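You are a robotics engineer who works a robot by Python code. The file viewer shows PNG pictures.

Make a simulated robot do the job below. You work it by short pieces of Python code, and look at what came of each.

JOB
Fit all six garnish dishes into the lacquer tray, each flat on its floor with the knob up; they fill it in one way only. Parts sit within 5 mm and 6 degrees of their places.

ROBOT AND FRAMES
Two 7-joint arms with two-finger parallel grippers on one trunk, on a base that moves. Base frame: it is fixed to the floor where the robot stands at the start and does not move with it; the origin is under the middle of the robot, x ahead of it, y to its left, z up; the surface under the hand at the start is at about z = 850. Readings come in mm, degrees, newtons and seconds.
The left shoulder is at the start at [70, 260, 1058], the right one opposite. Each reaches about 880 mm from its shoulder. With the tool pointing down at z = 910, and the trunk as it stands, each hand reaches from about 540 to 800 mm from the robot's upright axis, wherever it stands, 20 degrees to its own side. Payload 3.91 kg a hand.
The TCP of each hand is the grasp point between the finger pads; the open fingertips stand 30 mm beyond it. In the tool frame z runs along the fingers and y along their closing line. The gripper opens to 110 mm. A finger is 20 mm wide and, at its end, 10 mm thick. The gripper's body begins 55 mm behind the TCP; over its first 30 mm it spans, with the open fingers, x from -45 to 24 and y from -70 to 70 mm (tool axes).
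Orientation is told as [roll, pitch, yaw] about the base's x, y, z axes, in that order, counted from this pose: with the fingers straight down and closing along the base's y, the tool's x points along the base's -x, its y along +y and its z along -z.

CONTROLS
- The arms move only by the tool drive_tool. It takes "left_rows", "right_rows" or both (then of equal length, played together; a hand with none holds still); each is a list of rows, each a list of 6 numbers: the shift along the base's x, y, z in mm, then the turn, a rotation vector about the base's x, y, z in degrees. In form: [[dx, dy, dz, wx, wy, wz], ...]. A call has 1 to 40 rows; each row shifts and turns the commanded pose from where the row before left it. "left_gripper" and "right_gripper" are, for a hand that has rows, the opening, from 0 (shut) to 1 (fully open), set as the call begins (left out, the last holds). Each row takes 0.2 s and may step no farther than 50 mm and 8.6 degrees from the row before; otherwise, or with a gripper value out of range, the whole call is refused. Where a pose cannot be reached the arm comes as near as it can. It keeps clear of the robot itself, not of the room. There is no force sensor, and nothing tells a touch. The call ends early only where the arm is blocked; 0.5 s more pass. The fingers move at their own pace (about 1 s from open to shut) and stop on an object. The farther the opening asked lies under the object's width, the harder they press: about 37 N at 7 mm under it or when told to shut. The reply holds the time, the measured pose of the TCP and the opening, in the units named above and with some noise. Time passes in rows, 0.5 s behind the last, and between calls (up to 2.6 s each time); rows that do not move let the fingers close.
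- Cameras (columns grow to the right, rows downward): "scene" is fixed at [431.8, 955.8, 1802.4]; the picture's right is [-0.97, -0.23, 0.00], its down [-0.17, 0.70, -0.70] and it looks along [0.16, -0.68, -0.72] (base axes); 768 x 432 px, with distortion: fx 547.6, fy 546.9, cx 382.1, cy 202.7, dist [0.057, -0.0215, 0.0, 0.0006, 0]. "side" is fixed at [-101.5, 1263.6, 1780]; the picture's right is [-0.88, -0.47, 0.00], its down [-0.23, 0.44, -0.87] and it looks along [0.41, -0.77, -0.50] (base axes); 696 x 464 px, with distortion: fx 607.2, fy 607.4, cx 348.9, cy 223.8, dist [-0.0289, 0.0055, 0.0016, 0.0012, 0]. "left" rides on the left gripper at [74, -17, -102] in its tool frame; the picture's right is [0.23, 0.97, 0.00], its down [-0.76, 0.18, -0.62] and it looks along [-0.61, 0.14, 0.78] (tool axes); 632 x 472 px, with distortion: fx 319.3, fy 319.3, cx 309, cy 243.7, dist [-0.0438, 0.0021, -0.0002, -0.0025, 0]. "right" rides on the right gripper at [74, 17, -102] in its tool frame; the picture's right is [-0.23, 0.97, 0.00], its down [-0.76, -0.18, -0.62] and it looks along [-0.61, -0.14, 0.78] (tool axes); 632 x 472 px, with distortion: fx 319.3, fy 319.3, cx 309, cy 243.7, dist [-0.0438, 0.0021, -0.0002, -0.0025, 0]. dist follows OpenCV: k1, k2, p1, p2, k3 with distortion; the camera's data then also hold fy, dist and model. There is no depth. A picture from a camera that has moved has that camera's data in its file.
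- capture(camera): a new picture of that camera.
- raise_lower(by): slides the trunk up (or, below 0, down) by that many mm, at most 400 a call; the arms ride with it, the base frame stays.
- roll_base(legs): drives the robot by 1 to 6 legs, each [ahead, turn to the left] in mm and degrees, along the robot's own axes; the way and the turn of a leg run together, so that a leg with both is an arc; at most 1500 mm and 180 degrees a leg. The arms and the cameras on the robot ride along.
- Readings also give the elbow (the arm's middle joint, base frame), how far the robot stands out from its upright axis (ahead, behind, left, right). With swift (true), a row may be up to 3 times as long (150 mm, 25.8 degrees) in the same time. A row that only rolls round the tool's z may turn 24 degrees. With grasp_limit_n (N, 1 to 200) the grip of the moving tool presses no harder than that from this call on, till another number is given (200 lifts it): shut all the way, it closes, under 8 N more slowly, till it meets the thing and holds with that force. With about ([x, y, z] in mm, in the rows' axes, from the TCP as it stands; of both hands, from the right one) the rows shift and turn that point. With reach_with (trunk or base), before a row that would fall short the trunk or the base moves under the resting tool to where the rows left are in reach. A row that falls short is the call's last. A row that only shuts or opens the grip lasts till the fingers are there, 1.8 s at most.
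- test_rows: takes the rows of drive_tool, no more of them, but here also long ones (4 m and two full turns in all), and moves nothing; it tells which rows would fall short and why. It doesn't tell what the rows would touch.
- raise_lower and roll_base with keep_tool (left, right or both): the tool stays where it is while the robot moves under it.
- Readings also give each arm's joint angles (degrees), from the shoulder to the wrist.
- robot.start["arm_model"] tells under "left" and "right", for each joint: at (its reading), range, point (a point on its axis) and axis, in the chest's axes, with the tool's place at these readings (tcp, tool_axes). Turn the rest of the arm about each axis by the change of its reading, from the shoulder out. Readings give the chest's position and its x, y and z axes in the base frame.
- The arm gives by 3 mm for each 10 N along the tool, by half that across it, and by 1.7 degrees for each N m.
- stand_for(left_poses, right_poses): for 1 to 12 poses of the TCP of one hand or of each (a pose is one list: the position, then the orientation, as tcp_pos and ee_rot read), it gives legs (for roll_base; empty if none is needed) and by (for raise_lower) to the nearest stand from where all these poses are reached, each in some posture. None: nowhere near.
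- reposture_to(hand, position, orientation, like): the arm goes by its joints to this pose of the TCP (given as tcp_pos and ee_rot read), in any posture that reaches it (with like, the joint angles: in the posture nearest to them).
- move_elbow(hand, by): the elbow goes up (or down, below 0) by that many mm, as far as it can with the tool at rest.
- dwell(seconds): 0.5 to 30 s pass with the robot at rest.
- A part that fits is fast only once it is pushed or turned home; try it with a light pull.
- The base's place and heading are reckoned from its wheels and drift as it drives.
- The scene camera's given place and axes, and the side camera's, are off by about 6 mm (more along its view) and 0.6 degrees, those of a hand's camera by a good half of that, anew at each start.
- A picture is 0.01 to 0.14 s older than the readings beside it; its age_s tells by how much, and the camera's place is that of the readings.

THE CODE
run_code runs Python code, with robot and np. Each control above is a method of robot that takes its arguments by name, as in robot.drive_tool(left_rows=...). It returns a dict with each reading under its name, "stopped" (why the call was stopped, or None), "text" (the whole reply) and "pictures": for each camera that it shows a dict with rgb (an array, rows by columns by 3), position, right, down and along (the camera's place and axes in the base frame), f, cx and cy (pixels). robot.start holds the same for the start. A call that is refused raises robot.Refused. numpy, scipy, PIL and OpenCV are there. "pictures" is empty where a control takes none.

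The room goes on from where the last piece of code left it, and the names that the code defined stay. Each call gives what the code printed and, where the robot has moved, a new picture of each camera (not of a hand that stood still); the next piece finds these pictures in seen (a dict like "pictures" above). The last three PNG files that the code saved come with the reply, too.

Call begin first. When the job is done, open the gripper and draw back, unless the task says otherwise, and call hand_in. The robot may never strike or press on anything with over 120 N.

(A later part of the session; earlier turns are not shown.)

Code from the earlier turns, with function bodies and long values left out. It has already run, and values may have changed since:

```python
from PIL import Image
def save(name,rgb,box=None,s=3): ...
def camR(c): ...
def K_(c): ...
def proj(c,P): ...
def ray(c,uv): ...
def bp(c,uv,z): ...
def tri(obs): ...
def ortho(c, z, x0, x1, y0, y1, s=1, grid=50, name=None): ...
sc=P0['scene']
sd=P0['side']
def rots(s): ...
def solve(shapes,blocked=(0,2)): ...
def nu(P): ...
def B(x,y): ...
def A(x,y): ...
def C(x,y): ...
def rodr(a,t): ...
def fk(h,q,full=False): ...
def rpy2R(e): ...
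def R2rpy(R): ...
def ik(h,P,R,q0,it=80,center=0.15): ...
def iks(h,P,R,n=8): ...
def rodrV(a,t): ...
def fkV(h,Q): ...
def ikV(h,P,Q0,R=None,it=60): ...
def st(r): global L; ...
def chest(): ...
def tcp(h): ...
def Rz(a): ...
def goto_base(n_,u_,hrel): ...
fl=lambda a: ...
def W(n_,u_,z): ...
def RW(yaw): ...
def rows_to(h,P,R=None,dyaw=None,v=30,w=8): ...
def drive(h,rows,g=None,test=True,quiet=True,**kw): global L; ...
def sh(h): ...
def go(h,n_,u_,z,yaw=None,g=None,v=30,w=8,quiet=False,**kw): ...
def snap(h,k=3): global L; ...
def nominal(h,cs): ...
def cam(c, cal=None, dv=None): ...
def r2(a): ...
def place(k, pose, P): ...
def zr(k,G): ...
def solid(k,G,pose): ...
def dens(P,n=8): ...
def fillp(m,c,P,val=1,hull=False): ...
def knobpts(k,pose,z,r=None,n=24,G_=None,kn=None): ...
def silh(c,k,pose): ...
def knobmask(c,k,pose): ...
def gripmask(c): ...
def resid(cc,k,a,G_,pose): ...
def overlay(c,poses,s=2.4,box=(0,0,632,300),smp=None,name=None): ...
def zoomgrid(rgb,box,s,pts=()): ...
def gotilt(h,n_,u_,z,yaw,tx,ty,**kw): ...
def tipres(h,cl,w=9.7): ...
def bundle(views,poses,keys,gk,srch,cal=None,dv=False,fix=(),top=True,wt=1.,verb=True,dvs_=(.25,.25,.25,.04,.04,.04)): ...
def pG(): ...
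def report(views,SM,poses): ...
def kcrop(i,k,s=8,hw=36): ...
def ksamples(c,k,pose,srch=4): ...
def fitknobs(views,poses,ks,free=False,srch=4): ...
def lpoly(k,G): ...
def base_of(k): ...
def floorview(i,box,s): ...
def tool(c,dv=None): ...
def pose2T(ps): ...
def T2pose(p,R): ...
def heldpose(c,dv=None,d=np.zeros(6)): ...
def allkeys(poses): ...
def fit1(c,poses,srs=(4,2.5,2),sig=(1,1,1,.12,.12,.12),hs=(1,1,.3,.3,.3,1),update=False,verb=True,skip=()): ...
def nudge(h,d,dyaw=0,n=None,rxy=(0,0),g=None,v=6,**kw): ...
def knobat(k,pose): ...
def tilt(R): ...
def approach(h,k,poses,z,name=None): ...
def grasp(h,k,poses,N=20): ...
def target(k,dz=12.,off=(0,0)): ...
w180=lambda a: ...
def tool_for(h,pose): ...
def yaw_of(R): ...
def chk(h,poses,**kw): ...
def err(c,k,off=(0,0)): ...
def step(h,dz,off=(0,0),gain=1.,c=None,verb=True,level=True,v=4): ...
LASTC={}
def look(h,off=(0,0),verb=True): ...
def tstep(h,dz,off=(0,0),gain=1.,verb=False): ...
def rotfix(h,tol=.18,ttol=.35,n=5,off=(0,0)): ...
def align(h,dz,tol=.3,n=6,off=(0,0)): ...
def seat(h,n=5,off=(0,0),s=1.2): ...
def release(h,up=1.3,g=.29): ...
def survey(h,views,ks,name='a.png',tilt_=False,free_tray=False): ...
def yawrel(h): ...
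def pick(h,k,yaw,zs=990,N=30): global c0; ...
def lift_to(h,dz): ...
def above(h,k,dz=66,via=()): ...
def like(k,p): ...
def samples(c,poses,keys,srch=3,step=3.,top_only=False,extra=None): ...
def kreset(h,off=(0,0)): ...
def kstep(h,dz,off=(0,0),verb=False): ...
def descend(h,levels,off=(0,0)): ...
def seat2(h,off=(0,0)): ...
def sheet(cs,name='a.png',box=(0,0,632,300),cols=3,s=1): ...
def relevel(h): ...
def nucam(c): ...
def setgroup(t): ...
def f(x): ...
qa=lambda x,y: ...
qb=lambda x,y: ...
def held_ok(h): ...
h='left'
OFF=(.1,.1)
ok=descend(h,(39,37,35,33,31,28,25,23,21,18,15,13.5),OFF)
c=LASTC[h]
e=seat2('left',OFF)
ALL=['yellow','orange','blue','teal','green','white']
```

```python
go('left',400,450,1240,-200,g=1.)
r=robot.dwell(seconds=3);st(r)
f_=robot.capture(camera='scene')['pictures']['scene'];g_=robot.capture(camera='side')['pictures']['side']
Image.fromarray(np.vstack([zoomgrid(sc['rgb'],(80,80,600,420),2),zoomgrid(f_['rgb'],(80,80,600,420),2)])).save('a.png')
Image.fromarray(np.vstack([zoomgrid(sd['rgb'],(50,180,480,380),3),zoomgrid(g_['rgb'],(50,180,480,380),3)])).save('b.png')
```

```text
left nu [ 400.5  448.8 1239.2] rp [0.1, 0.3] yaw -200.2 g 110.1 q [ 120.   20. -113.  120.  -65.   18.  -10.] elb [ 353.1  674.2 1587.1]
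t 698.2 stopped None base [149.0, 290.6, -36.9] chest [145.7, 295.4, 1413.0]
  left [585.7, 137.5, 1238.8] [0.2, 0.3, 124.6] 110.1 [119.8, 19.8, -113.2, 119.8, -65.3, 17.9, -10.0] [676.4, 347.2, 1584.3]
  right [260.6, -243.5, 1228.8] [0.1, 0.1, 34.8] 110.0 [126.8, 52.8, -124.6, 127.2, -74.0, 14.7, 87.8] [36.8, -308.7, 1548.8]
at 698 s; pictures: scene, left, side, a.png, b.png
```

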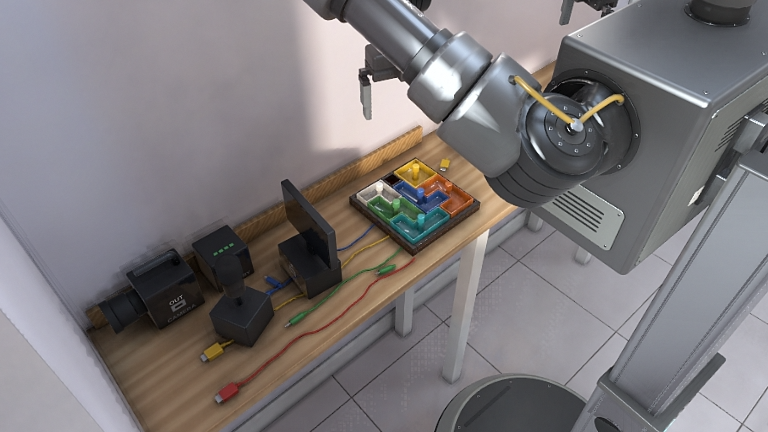

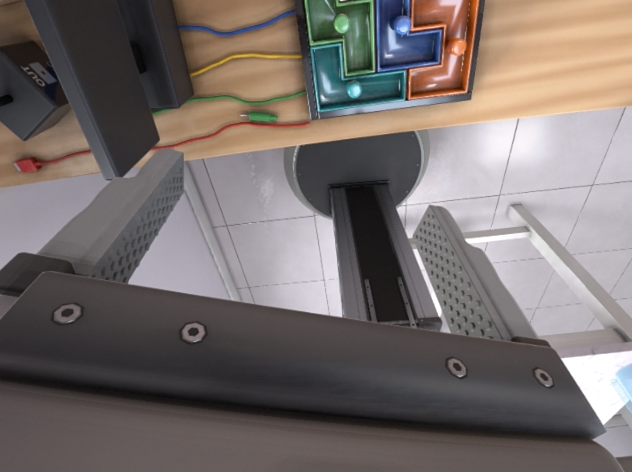

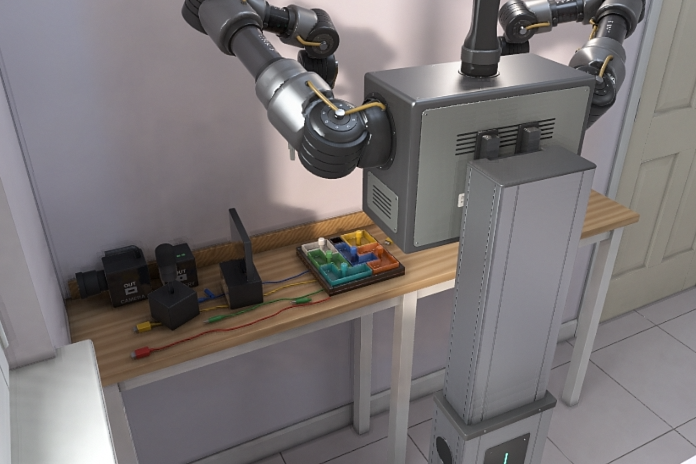

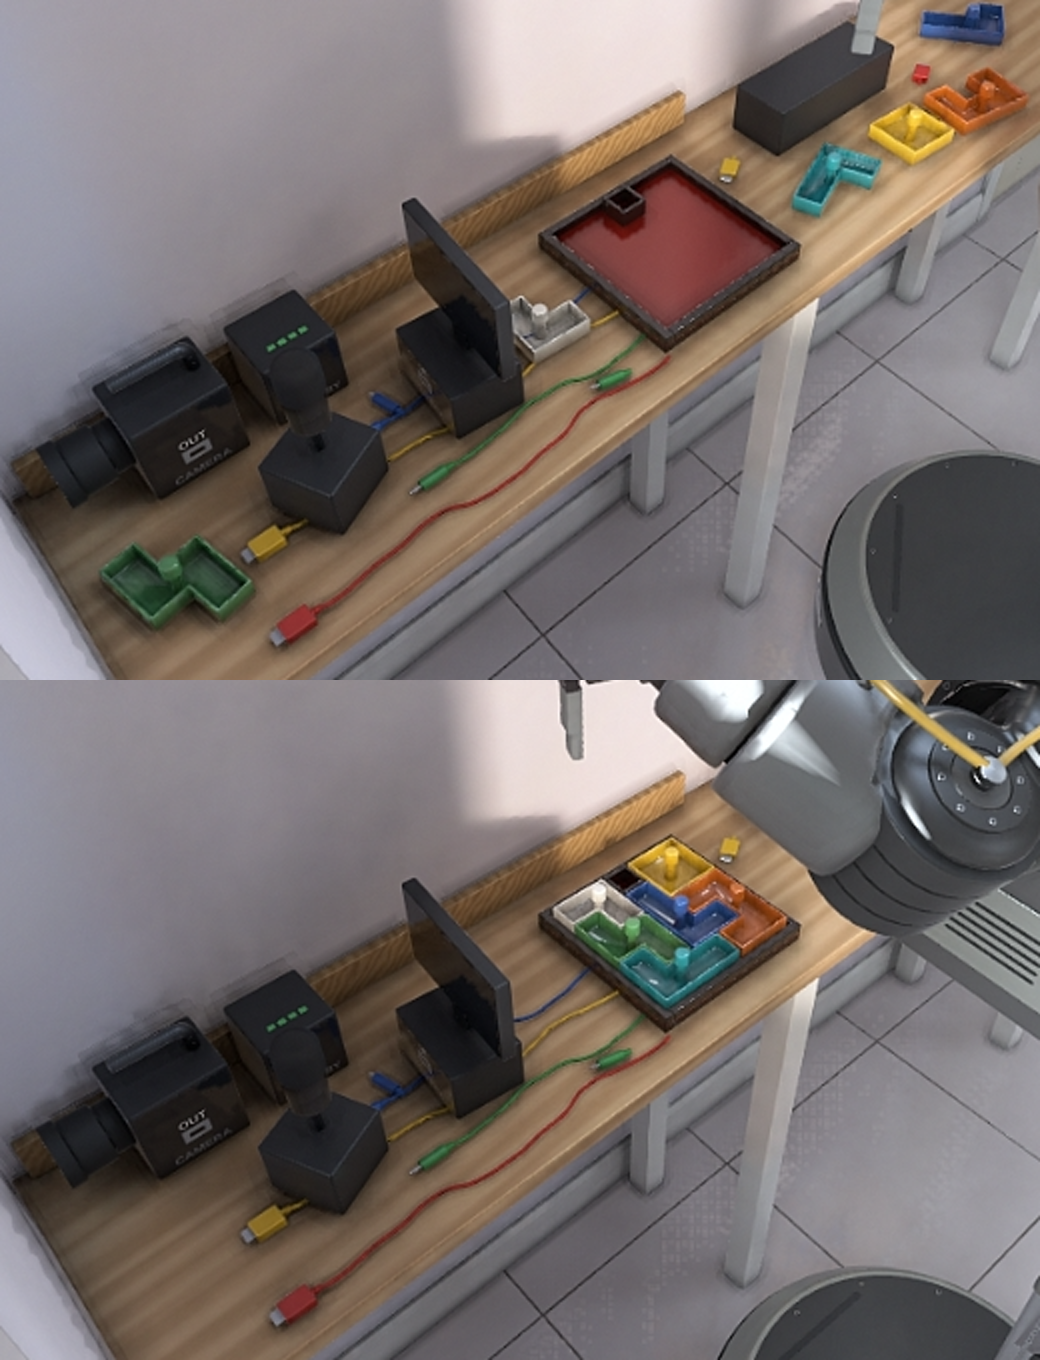

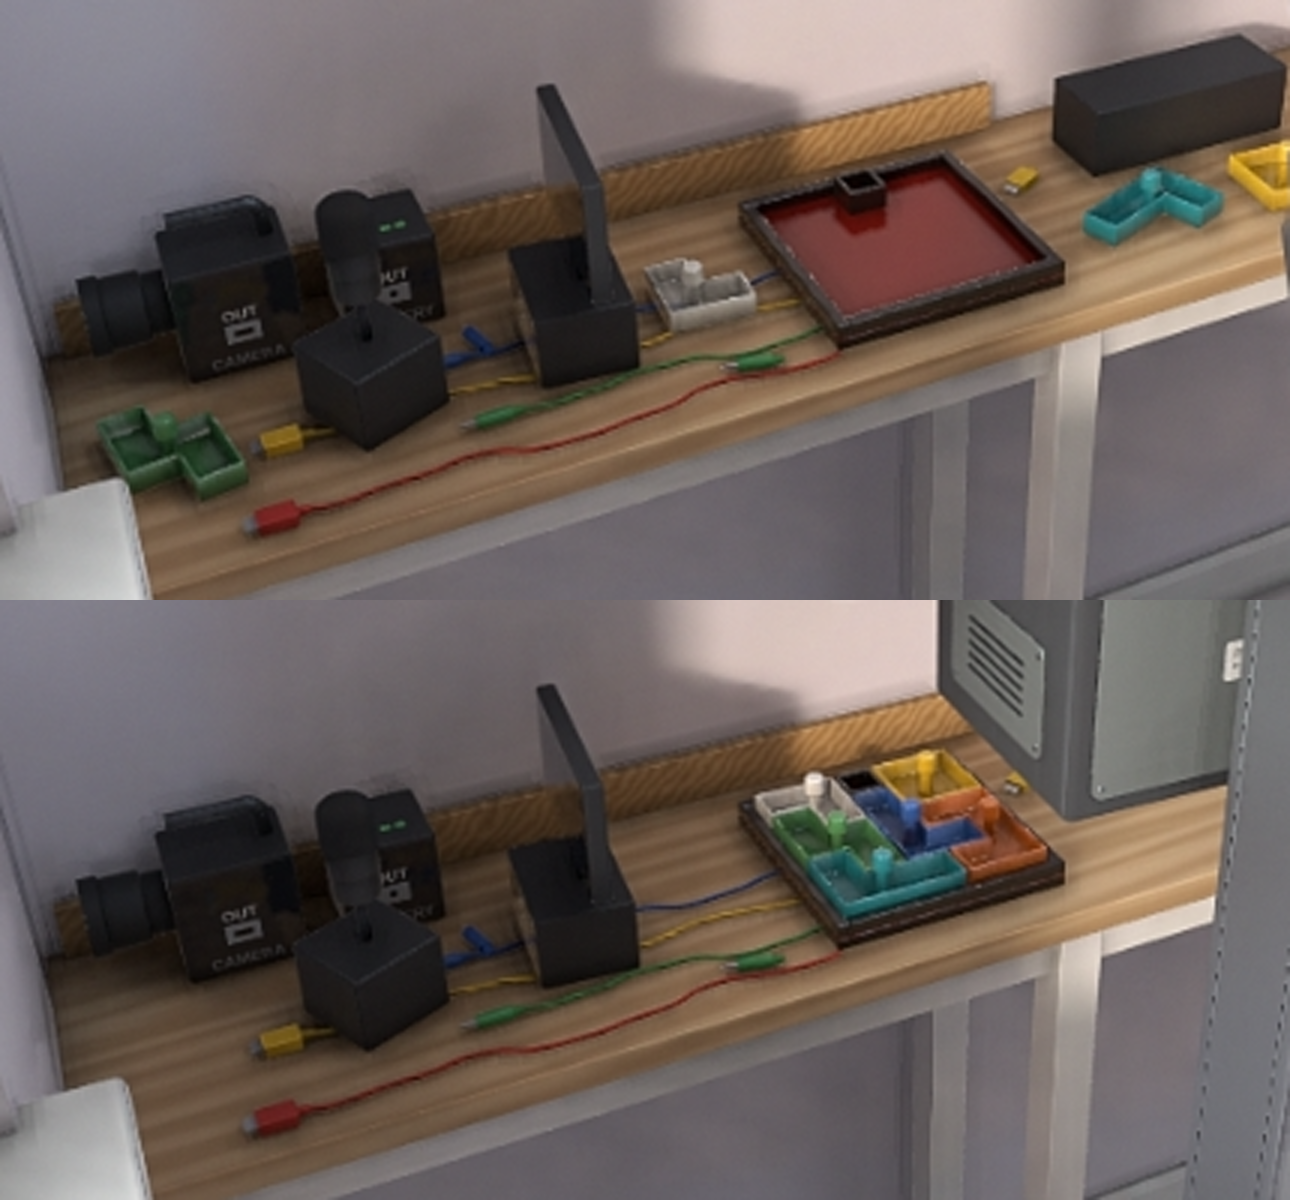

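Request:
hand_in()

```text
Handed in.
```

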